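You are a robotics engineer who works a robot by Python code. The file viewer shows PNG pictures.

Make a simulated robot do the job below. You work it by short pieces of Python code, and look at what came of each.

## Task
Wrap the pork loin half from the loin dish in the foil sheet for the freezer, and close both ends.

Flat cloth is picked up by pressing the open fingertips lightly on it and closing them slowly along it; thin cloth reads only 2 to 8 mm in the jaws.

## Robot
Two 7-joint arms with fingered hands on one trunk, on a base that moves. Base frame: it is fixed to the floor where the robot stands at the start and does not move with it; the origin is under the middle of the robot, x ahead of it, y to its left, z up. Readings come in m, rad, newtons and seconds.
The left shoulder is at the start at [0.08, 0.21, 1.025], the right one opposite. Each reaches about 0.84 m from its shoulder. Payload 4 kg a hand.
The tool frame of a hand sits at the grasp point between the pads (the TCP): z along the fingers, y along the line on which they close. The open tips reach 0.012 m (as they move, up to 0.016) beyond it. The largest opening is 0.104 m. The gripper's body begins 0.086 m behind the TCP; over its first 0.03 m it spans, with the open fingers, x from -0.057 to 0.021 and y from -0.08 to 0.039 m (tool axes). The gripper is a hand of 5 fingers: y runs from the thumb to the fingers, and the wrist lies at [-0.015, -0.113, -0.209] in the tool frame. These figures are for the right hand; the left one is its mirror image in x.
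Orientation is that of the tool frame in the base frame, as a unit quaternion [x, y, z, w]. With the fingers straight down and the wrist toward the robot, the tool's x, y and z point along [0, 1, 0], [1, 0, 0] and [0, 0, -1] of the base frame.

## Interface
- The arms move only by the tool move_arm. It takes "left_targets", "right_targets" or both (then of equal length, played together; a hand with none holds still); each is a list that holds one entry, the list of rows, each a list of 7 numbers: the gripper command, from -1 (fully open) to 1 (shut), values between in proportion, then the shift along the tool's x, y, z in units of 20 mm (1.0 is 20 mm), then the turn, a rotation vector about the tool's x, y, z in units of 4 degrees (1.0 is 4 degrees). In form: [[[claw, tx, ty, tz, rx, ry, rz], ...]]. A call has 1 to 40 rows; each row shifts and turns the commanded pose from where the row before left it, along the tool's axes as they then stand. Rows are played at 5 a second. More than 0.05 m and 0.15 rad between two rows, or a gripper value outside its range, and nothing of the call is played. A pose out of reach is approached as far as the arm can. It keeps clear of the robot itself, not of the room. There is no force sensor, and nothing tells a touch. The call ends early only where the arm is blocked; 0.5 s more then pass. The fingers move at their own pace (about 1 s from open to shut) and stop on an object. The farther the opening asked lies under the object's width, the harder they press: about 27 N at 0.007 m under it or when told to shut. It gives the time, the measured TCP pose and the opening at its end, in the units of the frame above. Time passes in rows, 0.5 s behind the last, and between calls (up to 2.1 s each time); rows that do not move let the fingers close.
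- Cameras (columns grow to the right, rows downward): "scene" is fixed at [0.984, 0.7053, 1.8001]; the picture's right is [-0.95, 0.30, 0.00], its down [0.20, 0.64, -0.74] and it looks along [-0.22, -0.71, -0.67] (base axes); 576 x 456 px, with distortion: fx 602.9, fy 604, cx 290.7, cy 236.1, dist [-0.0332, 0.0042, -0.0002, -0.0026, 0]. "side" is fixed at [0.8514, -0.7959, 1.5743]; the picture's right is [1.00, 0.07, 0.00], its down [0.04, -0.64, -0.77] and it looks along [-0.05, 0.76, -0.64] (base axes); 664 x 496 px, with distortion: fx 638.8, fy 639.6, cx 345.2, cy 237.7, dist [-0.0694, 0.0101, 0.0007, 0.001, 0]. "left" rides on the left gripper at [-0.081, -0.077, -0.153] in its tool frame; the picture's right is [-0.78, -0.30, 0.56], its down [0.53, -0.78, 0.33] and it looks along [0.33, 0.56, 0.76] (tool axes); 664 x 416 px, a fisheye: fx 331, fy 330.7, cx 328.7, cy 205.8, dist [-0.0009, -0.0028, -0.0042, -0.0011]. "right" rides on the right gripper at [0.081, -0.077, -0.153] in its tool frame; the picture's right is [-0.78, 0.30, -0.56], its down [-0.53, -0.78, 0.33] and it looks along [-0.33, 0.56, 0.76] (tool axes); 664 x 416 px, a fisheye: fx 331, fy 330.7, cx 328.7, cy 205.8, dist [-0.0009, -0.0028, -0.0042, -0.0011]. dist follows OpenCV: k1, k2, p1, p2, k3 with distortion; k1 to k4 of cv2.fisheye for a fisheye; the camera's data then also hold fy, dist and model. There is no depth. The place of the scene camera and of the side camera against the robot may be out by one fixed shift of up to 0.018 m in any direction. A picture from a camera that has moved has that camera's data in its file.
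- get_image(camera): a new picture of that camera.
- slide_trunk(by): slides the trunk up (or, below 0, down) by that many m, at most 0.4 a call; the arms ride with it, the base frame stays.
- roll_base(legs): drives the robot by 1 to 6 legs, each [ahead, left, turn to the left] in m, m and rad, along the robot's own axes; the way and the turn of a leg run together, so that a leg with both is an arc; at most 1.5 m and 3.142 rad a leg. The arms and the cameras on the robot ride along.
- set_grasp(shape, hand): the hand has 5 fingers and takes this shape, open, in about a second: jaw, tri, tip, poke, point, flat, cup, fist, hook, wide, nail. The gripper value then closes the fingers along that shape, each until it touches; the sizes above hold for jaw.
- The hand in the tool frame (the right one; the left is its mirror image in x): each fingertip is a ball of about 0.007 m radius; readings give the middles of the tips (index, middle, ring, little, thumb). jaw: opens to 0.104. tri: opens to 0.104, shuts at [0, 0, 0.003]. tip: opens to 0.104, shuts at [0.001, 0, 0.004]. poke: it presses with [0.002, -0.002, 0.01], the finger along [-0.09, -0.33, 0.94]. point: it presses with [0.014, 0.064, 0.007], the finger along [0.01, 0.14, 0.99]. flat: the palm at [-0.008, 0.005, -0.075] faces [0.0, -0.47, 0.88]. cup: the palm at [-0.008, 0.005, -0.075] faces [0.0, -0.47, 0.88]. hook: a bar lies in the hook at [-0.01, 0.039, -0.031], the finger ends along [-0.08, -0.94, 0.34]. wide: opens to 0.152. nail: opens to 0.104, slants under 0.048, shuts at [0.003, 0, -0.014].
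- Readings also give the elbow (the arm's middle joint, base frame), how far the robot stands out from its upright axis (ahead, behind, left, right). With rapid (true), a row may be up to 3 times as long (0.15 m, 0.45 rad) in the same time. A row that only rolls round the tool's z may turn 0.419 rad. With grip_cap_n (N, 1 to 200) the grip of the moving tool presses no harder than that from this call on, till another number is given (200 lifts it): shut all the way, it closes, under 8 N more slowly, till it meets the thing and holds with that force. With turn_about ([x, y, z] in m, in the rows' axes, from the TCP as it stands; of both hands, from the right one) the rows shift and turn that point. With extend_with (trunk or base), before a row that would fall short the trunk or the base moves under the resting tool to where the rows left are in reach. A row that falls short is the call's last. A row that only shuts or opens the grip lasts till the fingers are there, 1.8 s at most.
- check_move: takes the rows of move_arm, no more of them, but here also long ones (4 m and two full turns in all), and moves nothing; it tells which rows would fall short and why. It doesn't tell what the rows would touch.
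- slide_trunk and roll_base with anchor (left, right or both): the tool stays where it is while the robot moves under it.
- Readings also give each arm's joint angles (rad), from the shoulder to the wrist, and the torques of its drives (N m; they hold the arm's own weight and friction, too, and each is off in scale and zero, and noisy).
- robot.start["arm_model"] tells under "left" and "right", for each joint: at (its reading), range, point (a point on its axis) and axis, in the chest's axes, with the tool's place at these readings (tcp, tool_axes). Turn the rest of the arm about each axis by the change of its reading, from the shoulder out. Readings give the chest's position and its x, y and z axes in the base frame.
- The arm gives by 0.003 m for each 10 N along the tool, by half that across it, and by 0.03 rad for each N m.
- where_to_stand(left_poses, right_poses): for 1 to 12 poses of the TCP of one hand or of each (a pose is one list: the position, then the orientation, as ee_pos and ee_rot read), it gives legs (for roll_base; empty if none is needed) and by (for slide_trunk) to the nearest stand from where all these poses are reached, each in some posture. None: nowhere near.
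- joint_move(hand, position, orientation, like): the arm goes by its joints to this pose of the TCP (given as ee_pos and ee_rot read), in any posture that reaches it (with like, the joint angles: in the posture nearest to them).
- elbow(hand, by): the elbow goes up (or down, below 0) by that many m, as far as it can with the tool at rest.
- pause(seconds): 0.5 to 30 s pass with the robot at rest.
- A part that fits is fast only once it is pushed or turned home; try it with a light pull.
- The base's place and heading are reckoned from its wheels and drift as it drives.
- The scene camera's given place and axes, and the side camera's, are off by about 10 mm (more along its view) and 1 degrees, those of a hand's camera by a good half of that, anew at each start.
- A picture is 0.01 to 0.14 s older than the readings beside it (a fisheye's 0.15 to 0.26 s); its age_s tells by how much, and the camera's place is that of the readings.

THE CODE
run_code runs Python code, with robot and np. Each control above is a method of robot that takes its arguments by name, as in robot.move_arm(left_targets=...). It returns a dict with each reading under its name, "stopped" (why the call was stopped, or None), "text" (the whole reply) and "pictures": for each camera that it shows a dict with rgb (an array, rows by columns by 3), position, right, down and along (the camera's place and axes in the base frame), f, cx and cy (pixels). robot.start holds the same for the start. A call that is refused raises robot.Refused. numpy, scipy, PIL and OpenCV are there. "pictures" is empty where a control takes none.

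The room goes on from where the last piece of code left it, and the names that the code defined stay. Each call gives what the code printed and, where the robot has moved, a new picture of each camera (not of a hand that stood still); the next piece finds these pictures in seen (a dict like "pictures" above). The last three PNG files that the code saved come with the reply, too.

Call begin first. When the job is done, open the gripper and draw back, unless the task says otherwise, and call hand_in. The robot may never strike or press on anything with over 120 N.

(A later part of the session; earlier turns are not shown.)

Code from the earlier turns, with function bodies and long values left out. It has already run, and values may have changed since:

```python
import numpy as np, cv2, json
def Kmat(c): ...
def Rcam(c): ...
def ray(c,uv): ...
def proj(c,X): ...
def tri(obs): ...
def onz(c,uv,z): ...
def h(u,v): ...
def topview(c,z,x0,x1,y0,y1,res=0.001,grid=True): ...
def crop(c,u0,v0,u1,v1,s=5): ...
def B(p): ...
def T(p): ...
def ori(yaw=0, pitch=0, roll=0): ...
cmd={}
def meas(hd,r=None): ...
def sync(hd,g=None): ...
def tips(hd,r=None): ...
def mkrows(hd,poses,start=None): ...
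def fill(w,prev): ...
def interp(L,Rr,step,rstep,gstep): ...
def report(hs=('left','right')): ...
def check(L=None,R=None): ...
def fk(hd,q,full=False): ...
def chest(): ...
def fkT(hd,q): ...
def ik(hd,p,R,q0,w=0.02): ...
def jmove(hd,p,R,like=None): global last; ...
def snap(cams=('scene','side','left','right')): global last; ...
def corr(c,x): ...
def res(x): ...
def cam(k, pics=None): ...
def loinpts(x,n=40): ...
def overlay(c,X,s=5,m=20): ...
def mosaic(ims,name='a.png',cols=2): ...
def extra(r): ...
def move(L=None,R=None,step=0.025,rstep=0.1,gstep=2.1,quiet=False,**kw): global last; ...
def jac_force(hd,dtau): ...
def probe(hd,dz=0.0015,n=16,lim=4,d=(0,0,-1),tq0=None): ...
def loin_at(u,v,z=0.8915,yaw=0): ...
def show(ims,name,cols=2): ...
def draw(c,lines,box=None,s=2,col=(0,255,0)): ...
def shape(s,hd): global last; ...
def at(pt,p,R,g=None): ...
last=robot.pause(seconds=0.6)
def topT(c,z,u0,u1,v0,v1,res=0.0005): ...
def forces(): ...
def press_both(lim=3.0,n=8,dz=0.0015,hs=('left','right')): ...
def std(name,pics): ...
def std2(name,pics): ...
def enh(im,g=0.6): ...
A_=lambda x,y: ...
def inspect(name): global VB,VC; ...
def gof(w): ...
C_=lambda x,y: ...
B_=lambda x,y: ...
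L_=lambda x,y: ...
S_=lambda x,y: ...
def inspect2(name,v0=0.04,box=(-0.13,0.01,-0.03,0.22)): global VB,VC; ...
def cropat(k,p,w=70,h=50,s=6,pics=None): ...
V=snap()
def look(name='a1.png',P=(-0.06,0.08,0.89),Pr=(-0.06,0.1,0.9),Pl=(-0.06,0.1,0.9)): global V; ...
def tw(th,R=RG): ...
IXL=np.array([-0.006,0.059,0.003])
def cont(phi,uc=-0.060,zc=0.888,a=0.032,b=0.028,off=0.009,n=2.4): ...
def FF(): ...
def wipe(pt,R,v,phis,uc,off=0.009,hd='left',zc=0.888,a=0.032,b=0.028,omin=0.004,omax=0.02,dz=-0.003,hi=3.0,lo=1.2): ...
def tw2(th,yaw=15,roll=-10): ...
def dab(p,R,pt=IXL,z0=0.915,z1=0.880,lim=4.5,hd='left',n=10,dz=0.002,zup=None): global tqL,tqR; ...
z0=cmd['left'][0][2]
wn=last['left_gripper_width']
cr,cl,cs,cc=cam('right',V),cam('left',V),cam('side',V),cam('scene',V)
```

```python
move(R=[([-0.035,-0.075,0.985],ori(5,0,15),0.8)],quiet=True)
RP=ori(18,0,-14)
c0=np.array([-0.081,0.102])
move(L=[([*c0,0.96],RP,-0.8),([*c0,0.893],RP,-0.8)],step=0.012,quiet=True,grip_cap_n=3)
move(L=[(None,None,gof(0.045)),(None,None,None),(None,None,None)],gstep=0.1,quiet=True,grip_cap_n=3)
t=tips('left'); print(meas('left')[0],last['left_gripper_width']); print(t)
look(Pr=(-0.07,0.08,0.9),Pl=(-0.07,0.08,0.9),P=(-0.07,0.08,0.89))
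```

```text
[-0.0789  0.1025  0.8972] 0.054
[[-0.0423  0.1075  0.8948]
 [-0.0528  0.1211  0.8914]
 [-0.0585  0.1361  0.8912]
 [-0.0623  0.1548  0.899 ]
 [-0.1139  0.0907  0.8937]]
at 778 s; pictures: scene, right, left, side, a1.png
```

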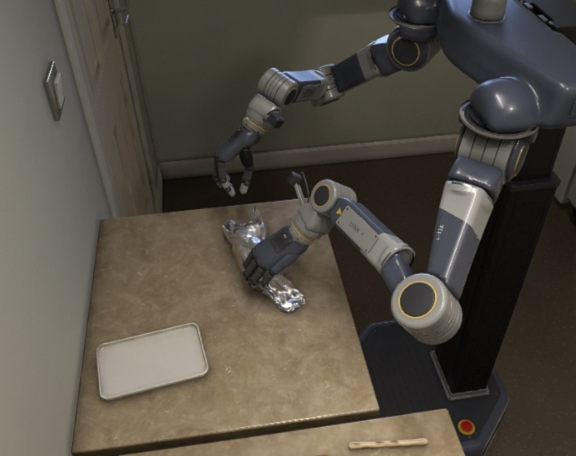

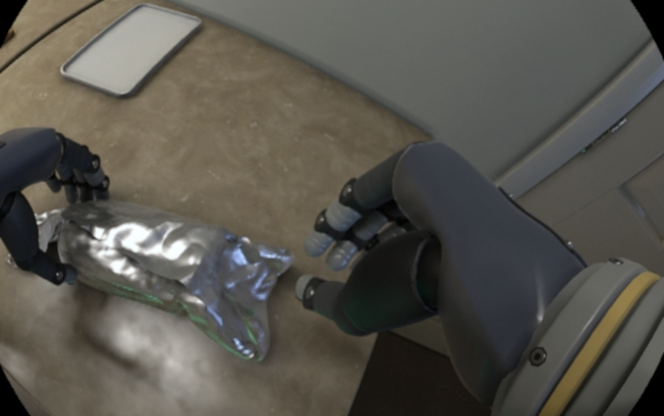

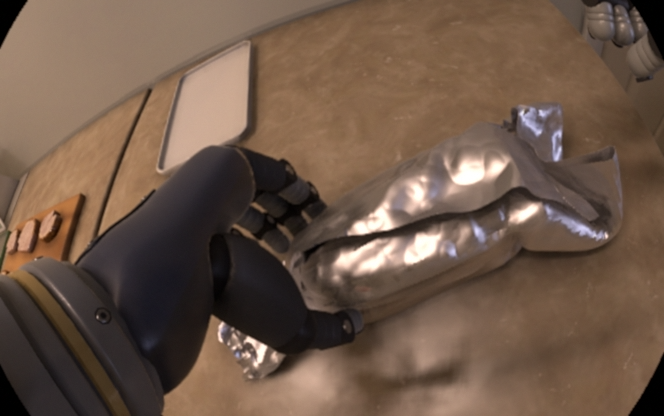

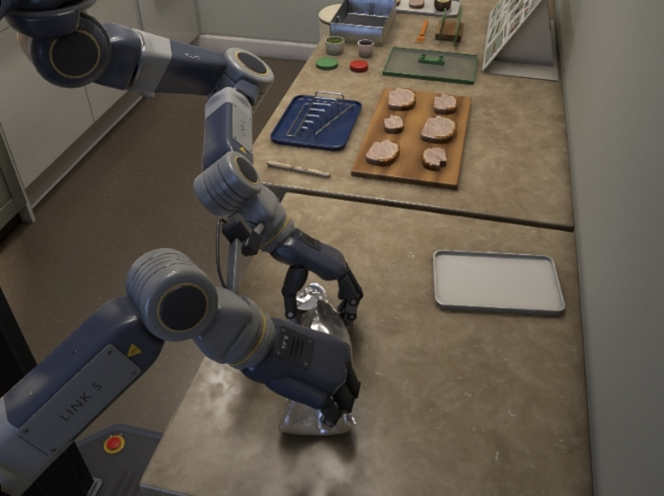

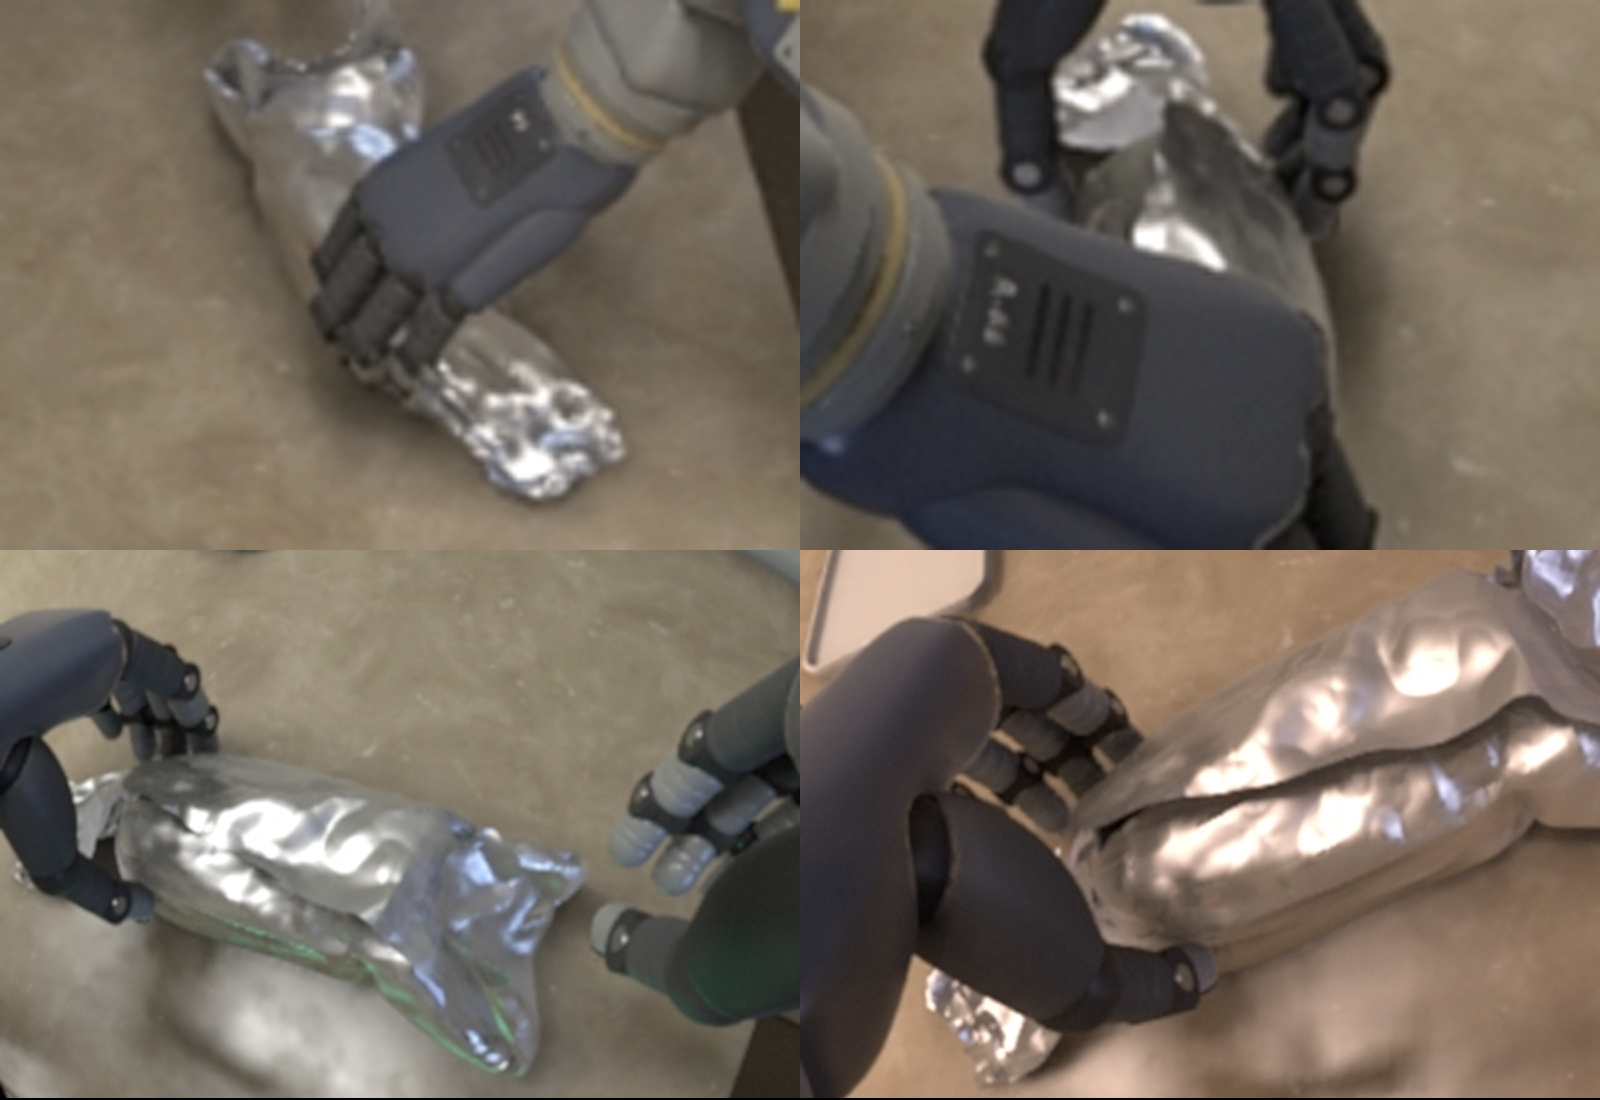

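```python
for z,w,dv in ((0.897,0.040,0.001),(0.901,0.034,0.002),(0.905,0.028,0.003),(0.908,0.022,0.004),(0.911,0.018,0.004),(0.914,0.014,0.004),(0.9165,0.012,0.004)):
    move(L=[([c0[0],c0[1]+dv,z],None,gof(w)),(None,None,None),(None,None,None)],quiet=True,grip_cap_n=3)
    t=tips('left'); print(meas('left')[0],last['left_gripper_width'],t[0],t[1],t[4])
    if last['left_gripper_width']<0.026: break
look(Pr=(-0.07,0.08,0.9),Pl=(-0.07,0.08,0.9),P=(-0.07,0.08,0.89))
```

```text
[-0.0792  0.1032  0.9009] 0.0514 [-0.0426  0.1082  0.8985] [-0.0535  0.1217  0.8946] [-0.1115  0.0924  0.8975]
[-0.0769  0.1051  0.9036] 0.0468 [-0.0422  0.1091  0.9014] [-0.0549  0.1221  0.8975] [-0.107   0.095   0.9001]
[-0.0786  0.1054  0.9073] 0.044 [-0.045   0.1096  0.9051] [-0.0585  0.1219  0.9009] [-0.1065  0.0961  0.9044]
[-0.0795  0.1076  0.9105] 0.0385 [-0.0487  0.1112  0.9078] [-0.0605  0.1239  0.9048] [-0.1048  0.0985  0.9075]
[-0.0787  0.107   0.9126] 0.0333 [-0.0498  0.1095  0.9103] [-0.0617  0.1237  0.9066] [-0.102   0.0995  0.9095]
[-0.0795  0.1073  0.9166] 0.028 [-0.0552  0.1089  0.9145] [-0.0656  0.1234  0.9112] [-0.0996  0.0995  0.9132]
[-0.0775  0.107   0.918 ] 0.0249 [-0.0563  0.1076  0.916 ] [-0.0662  0.1214  0.9122] [-0.0929  0.1013  0.9157]
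at 787 s; pictures: scene, left, side, a1.png
```

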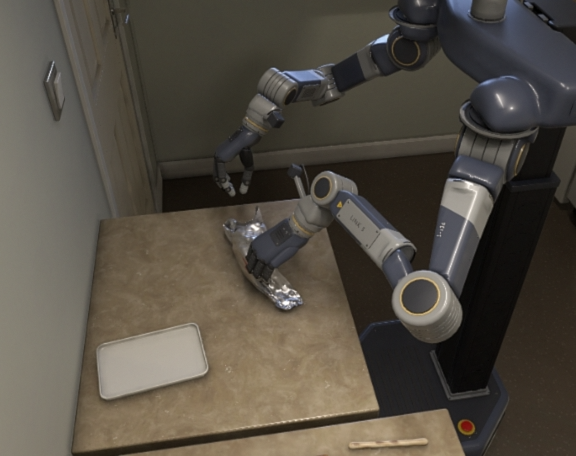

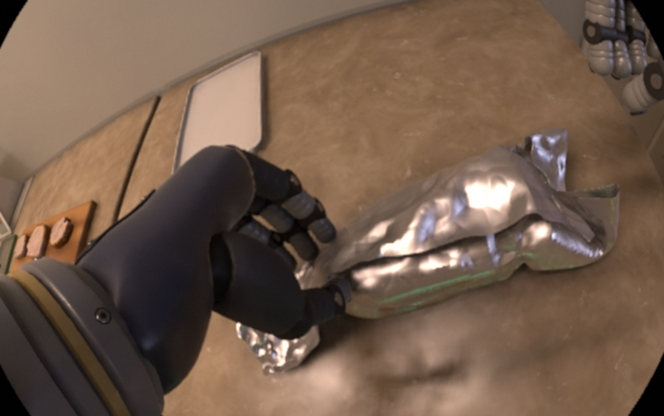

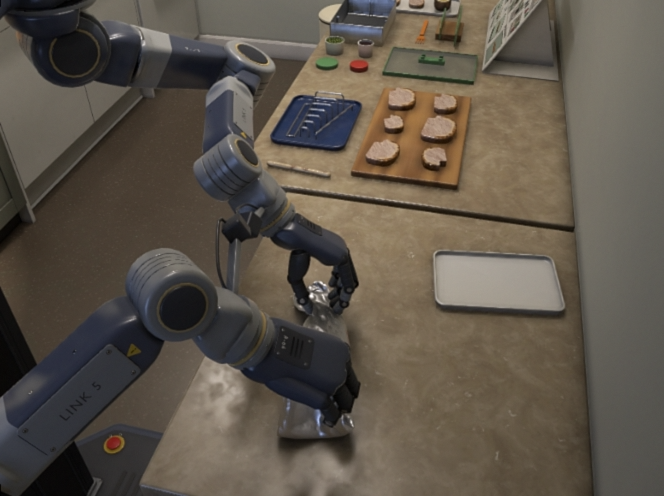

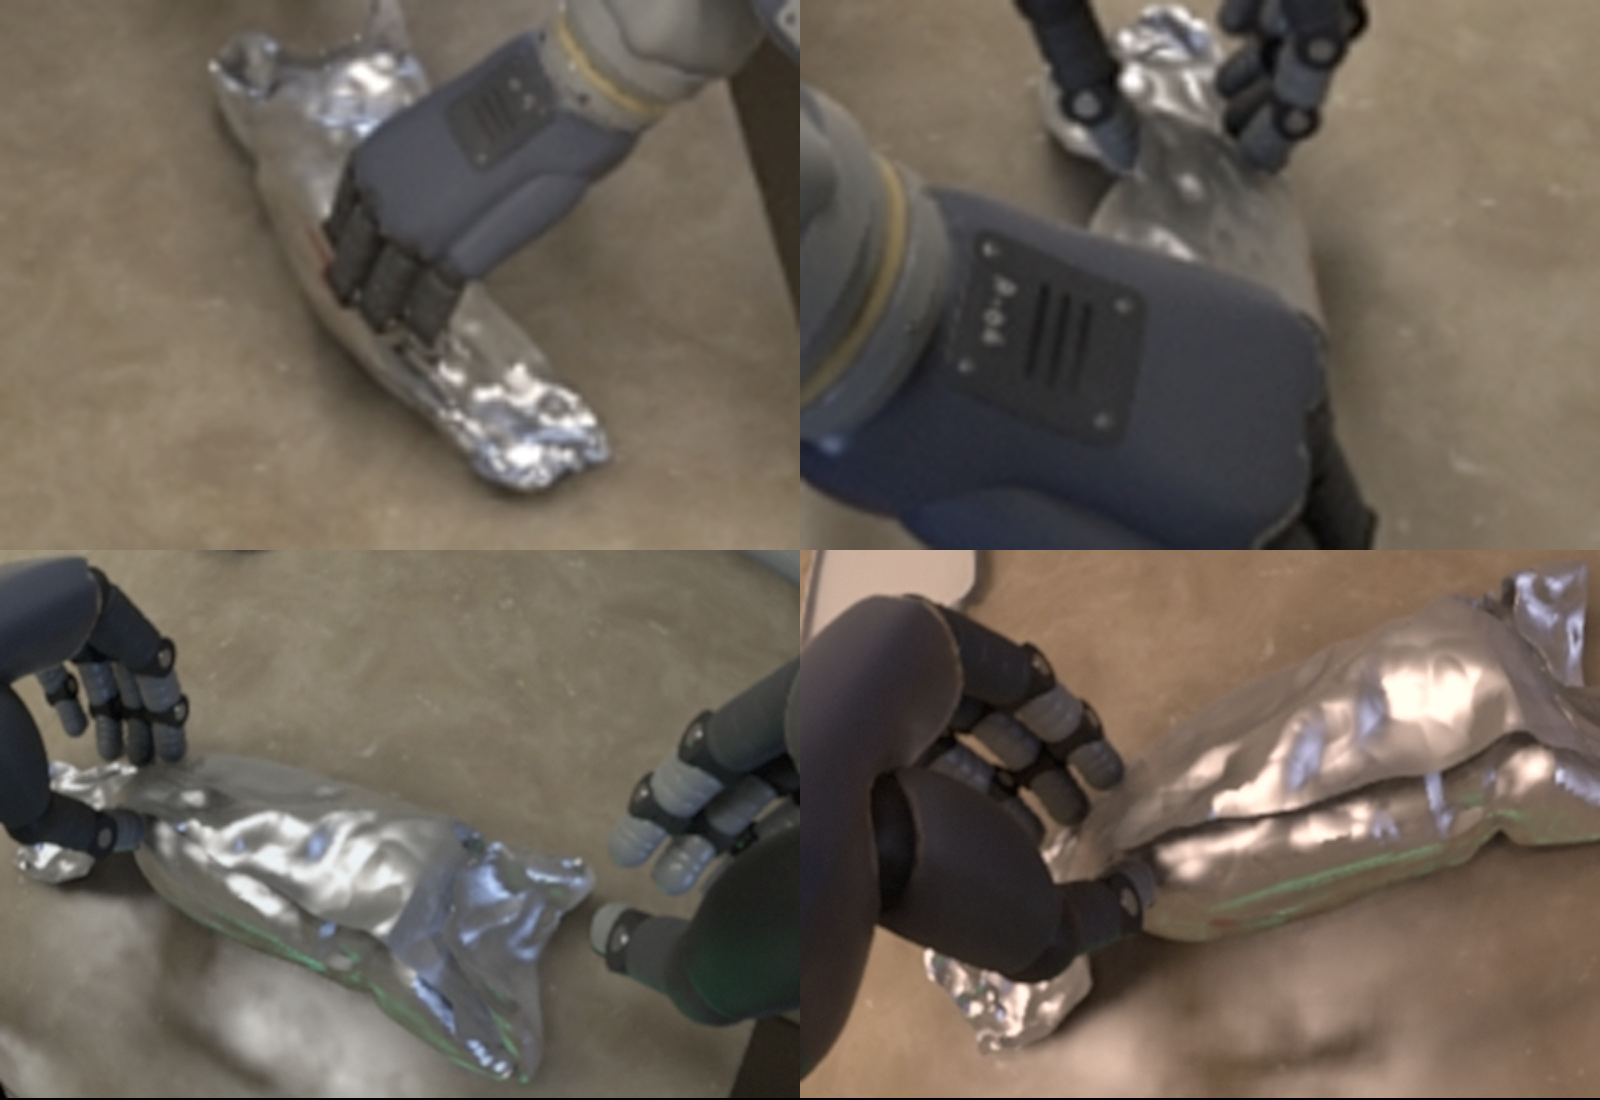

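```python
wn=last['left_gripper_width']; print(wn)
move(L=[(None,None,gof(wn-0.001))],quiet=True)
move(L=[(cmd['left'][0]+[-0.005,0,0.007],None),(cmd['left'][0]+[-0.012,0,0.03],None),([-0.04,0.19,0.975],ori(0,0,-10),0.6)],step=0.008,quiet=True)
move(R=[([-0.10,-0.06,0.98],ori(5,10,5),0.8),([-0.16,0.0,0.93],ori(10,15,5),0.8)],step=0.015,quiet=True)
robot.pause(seconds=0.5)
look(Pr=(-0.07,0.06,0.9),Pl=(-0.07,0.08,0.9),P=(-0.07,0.06,0.89))
cr,cl,cs,cc=cam('right',V),cam('left',V),cam('side',V),cam('scene',V)
show([enh(topT(c,0.915,-0.15,0.01,-0.09,0.21,0.00027),.75) for c in (cr,cl)],'a2.png',1)
print(cr['position'],cl['position'])
```

```text
0.0249
[-0.2808  0.0451  1.067 ] [-0.1151  0.1316  1.1469]
at 795 s; pictures: scene, right, left, side, a1.png, a2.png
```

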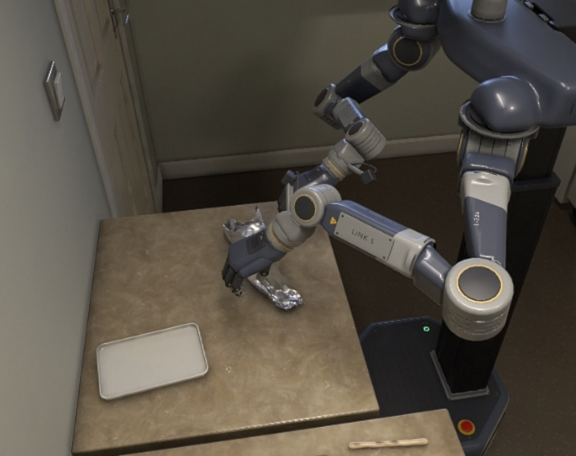

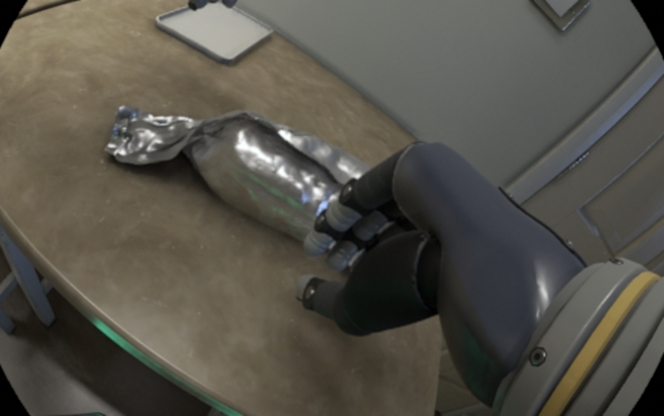

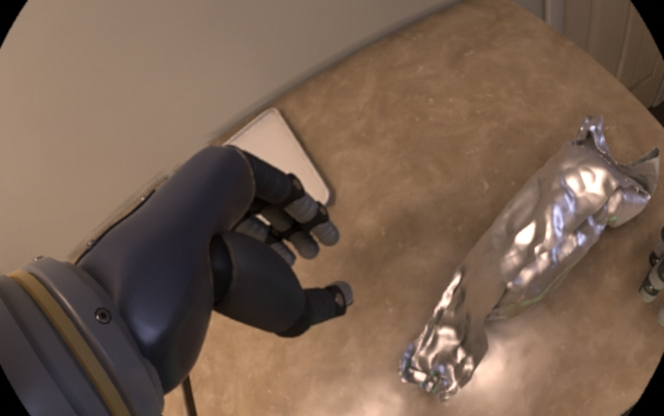

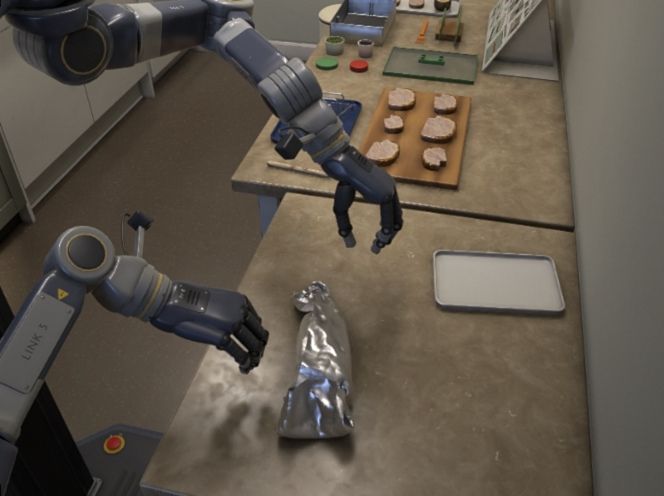

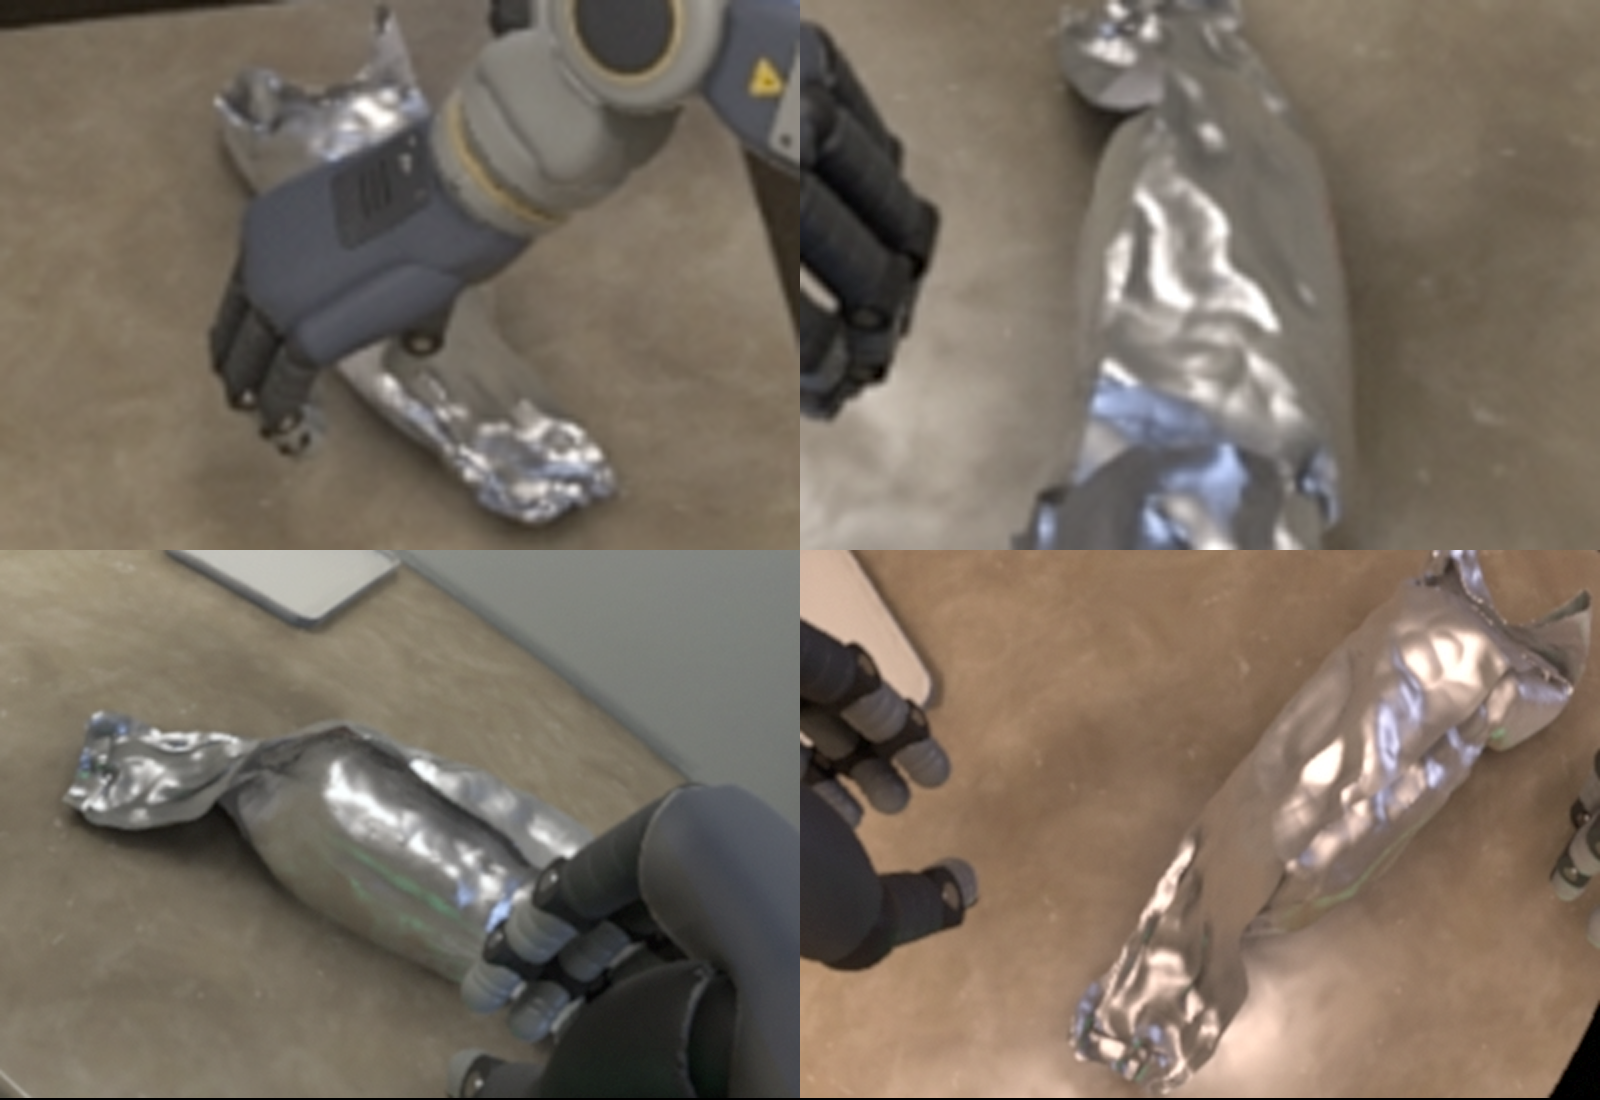

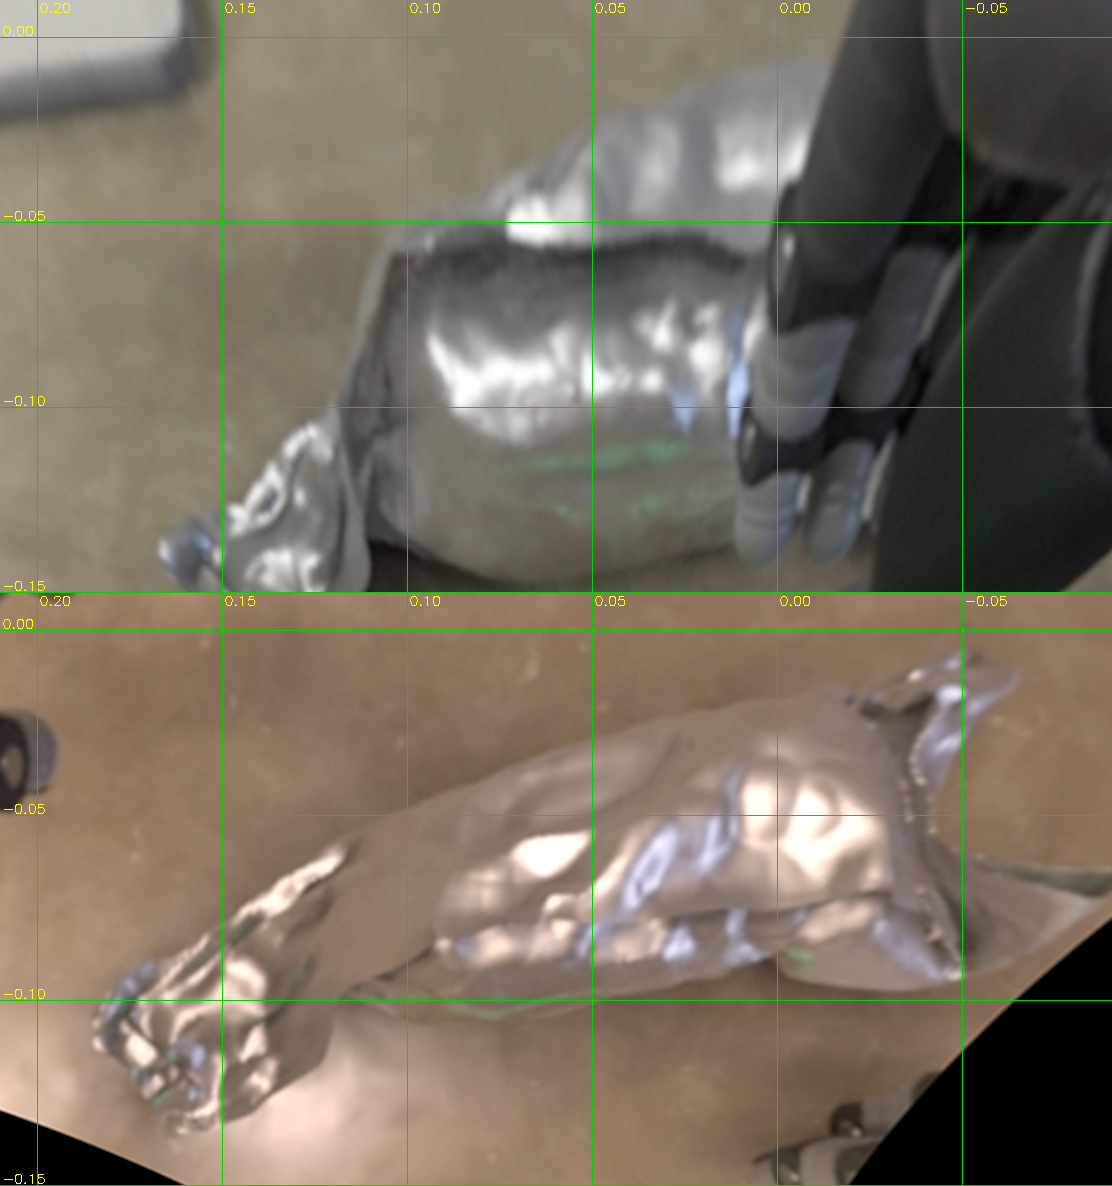

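```python
move(L=[([-0.06,0.27,1.0],ori(-20,0,-10),0.6)],R=[([-0.15,0.01,0.98],ori(10,8,0),0.0),([-0.057,0.035,0.98],ori(14,8,-3),-0.9)],step=0.02,quiet=True)
def hugpose(c,yaw,Pt,Pf,roll=-3,inter=0.008):
    e=np.array([np.cos(np.radians(yaw)),np.sin(np.radians(yaw)),0])
    d=np.array(Pf)-np.array(Pt); pitch=np.degrees(np.arctan2(d[1],d[0])); m=(np.array(Pf)+np.array(Pt))/2
    R=tw2(pitch,yaw,roll); p=np.array([c[0],c[1],0])+e*m[0]+[0,0,m[1]]-0.003*R[:,2]
    return (p,R,gof(np.linalg.norm(d)-0.014-inter))
c1=(-0.056,0.033)
p,R,g=hugpose(c1,14,(-0.040,0.887),(0.040,0.896))
move(R=[(p,R,-0.9)],step=0.012,quiet=True,grip_cap_n=3)
move(R=[(p,R,g),(None,None,None),(None,None,None)],gstep=0.1,quiet=True,grip_cap_n=3)
print(tips('right'),last['right_gripper_width'])
for Pt,Pf in (((-0.040,0.888),(0.039,0.902)),((-0.040,0.890),(0.033,0.911)),((-0.039,0.892),(0.025,0.918)),((-0.038,0.894),(0.016,0.9225))):
    move(R=[hugpose(c1,14,Pt,Pf),(None,None,None),(None,None,None)],step=0.004,rstep=0.05,quiet=True,grip_cap_n=3)
    t=tips('right'); print(last['right_gripper_width'],t[0],t[1],t[2],t[4])
look(Pr=(-0.07,0.06,0.9),Pl=(-0.07,0.05,0.9),P=(-0.07,0.04,0.89))
```

```text
[[-0.0172  0.0477  0.8944]
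 [-0.0129  0.0311  0.8957]
 [-0.0109  0.0143  0.9004]
 [-0.0106  0.0016  0.9126]
 [-0.0961  0.0218  0.8867]] 0.0676
0.0659 [-0.0181  0.0495  0.9013] [-0.014   0.0326  0.9022] [-0.0135  0.0154  0.9064] [-0.0949  0.0241  0.8876]
0.0617 [-0.0224  0.0471  0.9101] [-0.0196  0.0308  0.9096] [-0.0192  0.0138  0.9124] [-0.0948  0.0256  0.8892]
0.0535 [-0.0332  0.0459  0.9188] [-0.0299  0.0289  0.9191] [-0.0295  0.0119  0.9213] [-0.0942  0.025   0.8926]
0.0429 [-0.0414  0.0434  0.9209] [-0.0388  0.027   0.9222] [-0.0392  0.0083  0.9245] [-0.0905  0.0258  0.8944]
at 809 s; pictures: scene, right, left, side, a1.png
```

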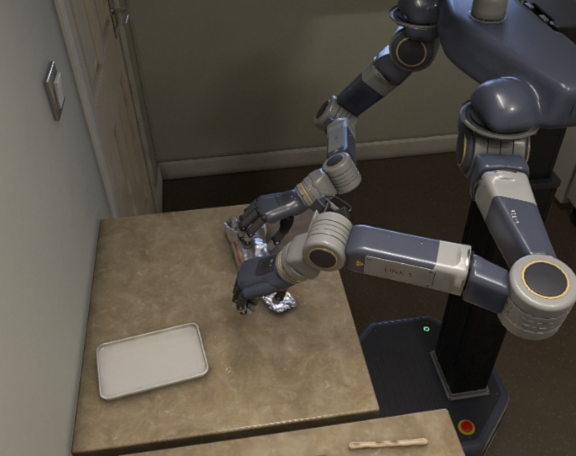

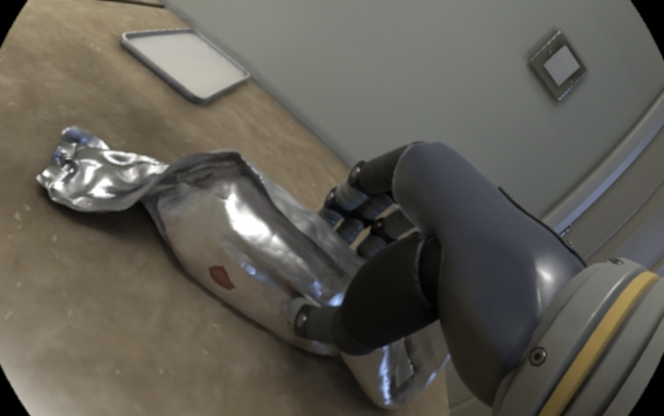

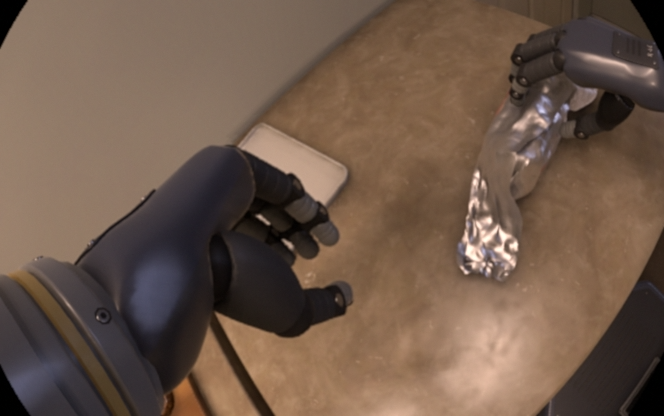

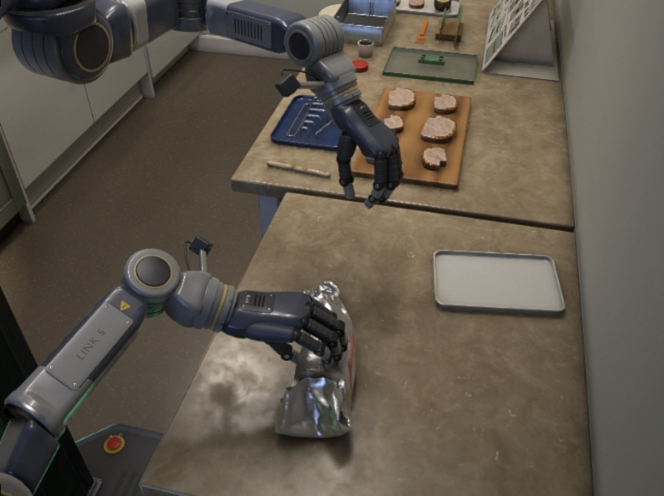

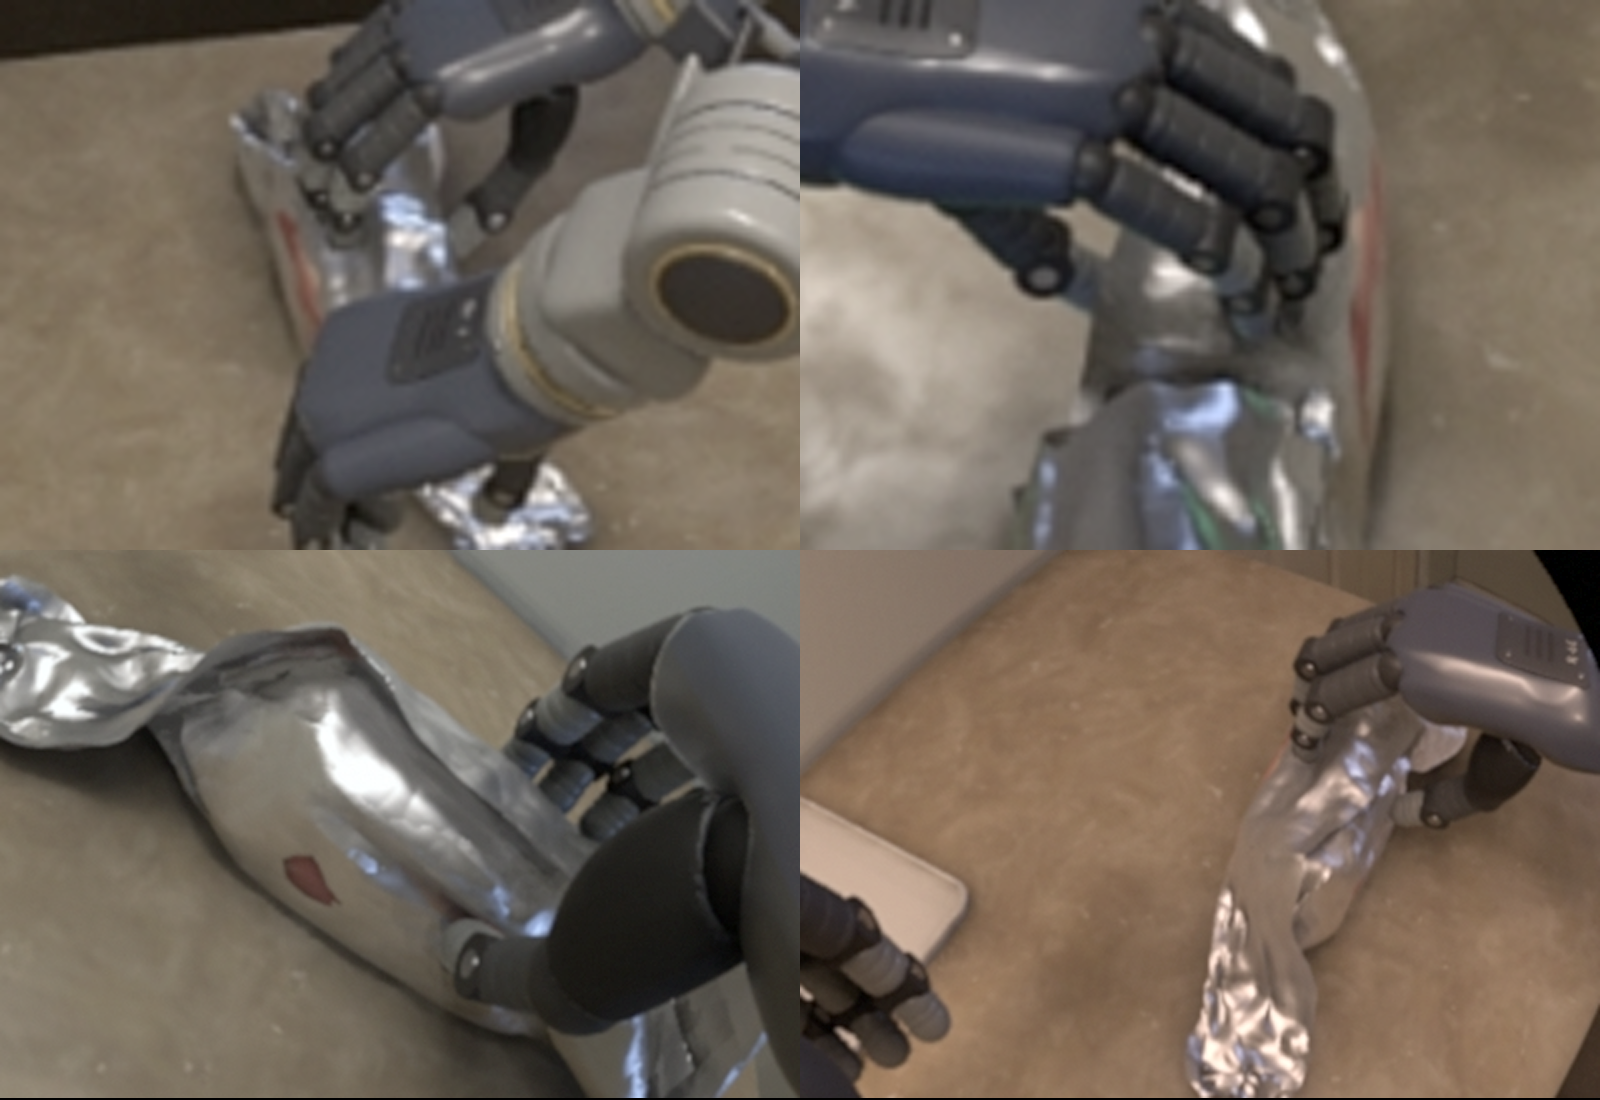

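```python
move(R=[(None,None,gof(0.047))],quiet=True)
move(R=[(cmd['right'][0]+[-0.002,0,0.006],None,gof(0.058)),(cmd['right'][0]+[-0.004,0,0.03],None,gof(0.07)),(cmd['right'][0]+[-0.03,0,0.06],tw2(20,12,0),0),([-0.16,0.0,0.93],ori(10,18,5),0.8)],step=0.008,quiet=True)
move(R=[([-0.165,-0.03,0.915],ori(10,22,5),0.8)],L=[([-0.04,0.19,0.975],ori(0,0,-10),0.6)],quiet=True)
robot.pause(seconds=0.5)
look(Pr=(-0.07,0.06,0.9),Pl=(-0.07,0.06,0.9),P=(-0.07,0.04,0.89))
cr,cl,cs,cc=cam('right',V),cam('left',V),cam('side',V),cam('scene',V)
show([enh(topT(c,0.915,-0.15,0.01,-0.11,0.21,0.00027),.75) for c in (cl,)],'a2.png',1)
```

```text
at 816 s; pictures: scene, right, left, side, a1.png, a2.png
```

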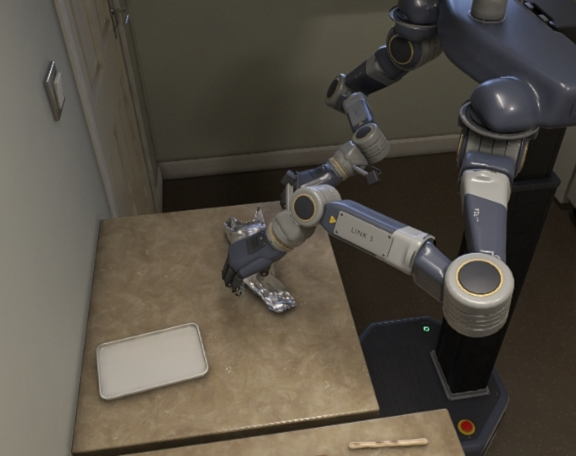

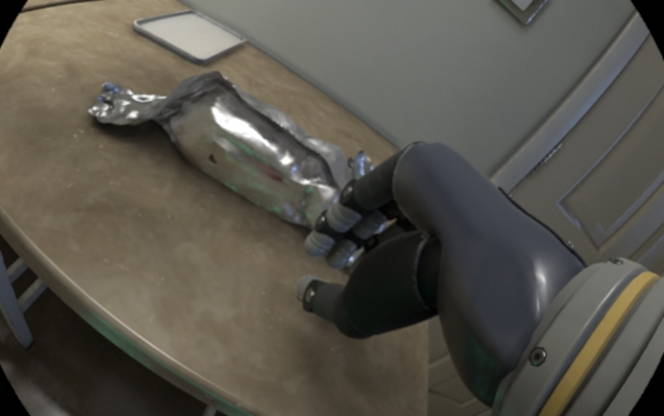

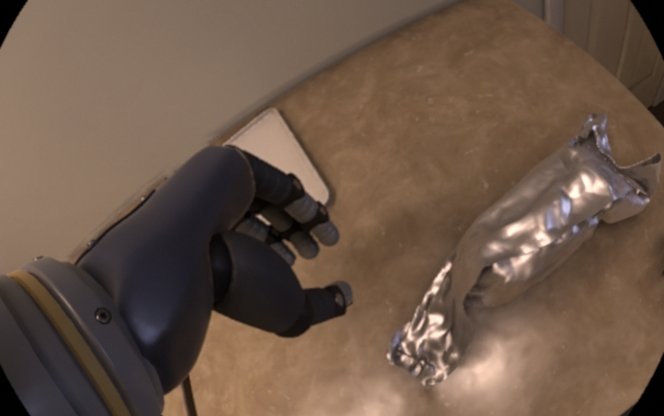

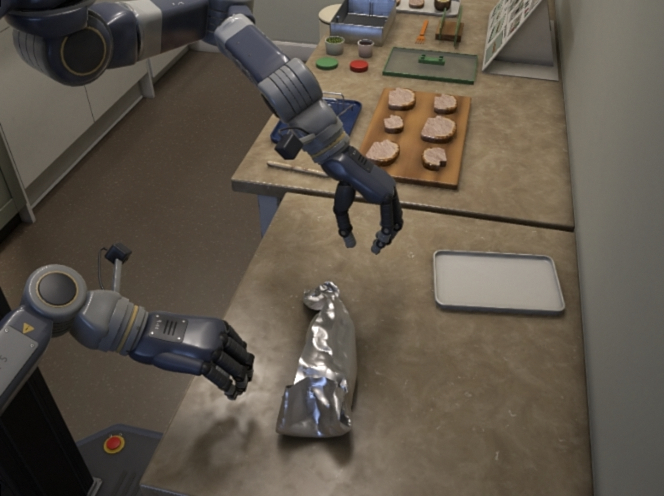

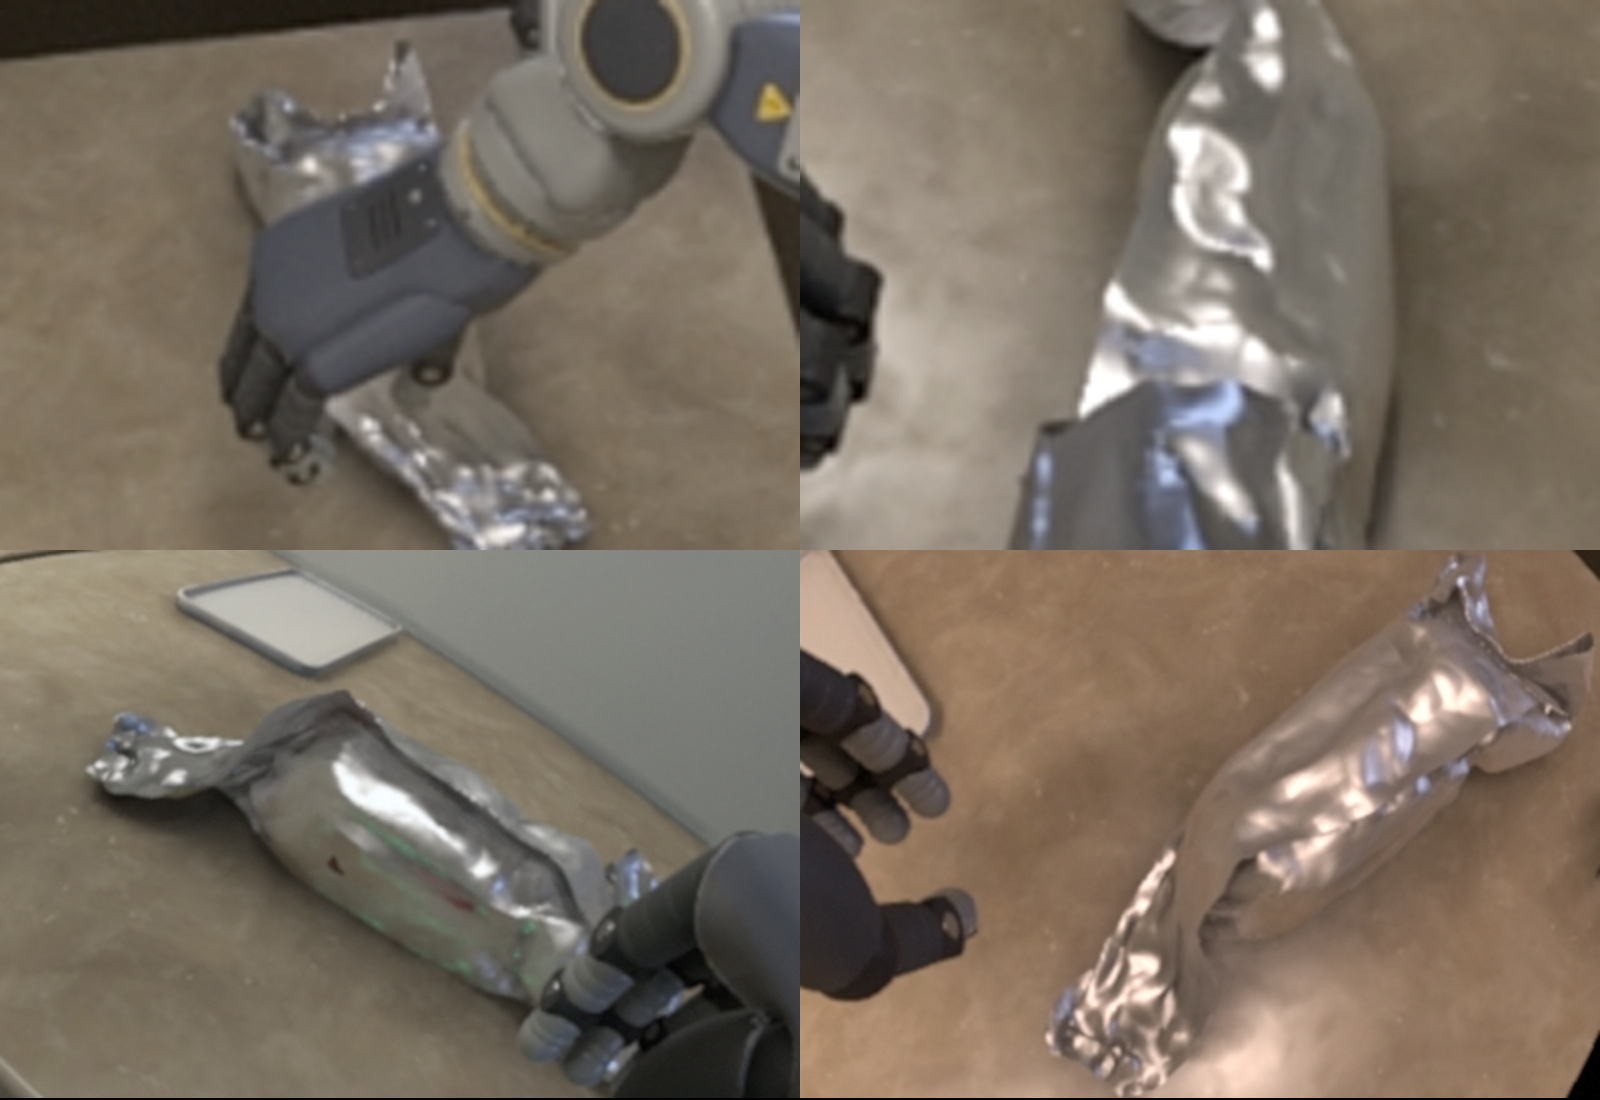

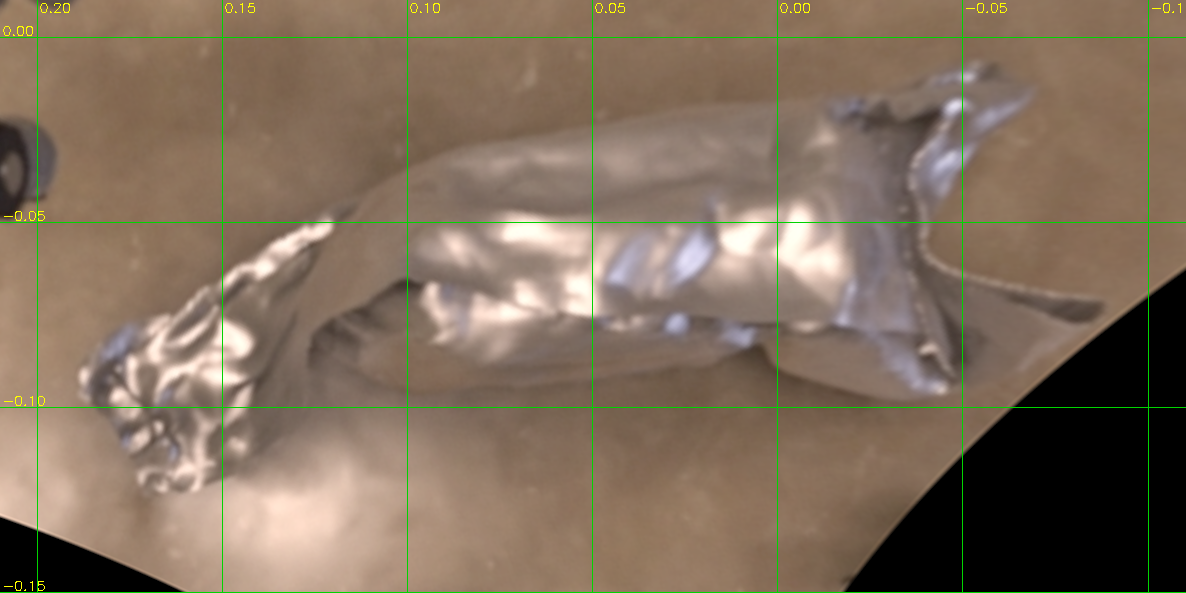

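```python
move(R=[([-0.19,-0.06,0.915],ori(10,22,5),0.8)],quiet=True)
RS=ori(8,0,-18)
move(L=[at(IXL,[-0.045,0.090,0.97],RS,-1),at(IXL,[-0.046,0.088,0.940],RS,-1)],step=0.015,quiet=True,grip_cap_n=10)
move(L=[at(IXL,[-0.049,0.088,0.936],RS,-1)],quiet=True)
tqL=np.array(last['left_joint torques']); tqR=np.array(last['right_joint torques'])
zo=0
for u,z in ((-0.054,0.931),(-0.058,0.927),(-0.062,0.924),(-0.066,0.922),(-0.070,0.920),(-0.074,0.918)):
    move(L=[at(IXL,[u,0.088,z+zo],RS,-1)],quiet=True)
    F=FF()[0]; t=tips('left'); print(t[0],t[1],np.round(F,1))
    if F[2]>3: zo+=0.0015
look(Pr=(-0.07,0.08,0.9),Pl=(-0.06,0.07,0.9),P=(-0.07,0.08,0.89))
```

```text
[-0.0538  0.0867  0.9347] [-0.055   0.1025  0.9288] [ 0.5 -0.3 -0.5]
[-0.0568  0.0883  0.9287] [-0.058   0.1042  0.9228] [0.8 0.  0.1]
[-0.0604  0.088   0.9262] [-0.0607  0.1045  0.9206] [0.6 1.6 2.5]
[-0.0644  0.0885  0.9262] [-0.0643  0.1057  0.9214] [1.4 1.1 3.9]
[-0.0679  0.087   0.9269] [-0.068   0.1038  0.9224] [1.9 0.9 4.8]
[-0.0727  0.0873  0.9259] [-0.075   0.104   0.9196] [1.9 2.  5.8]
at 824 s; pictures: scene, right, left, side, a1.png
```

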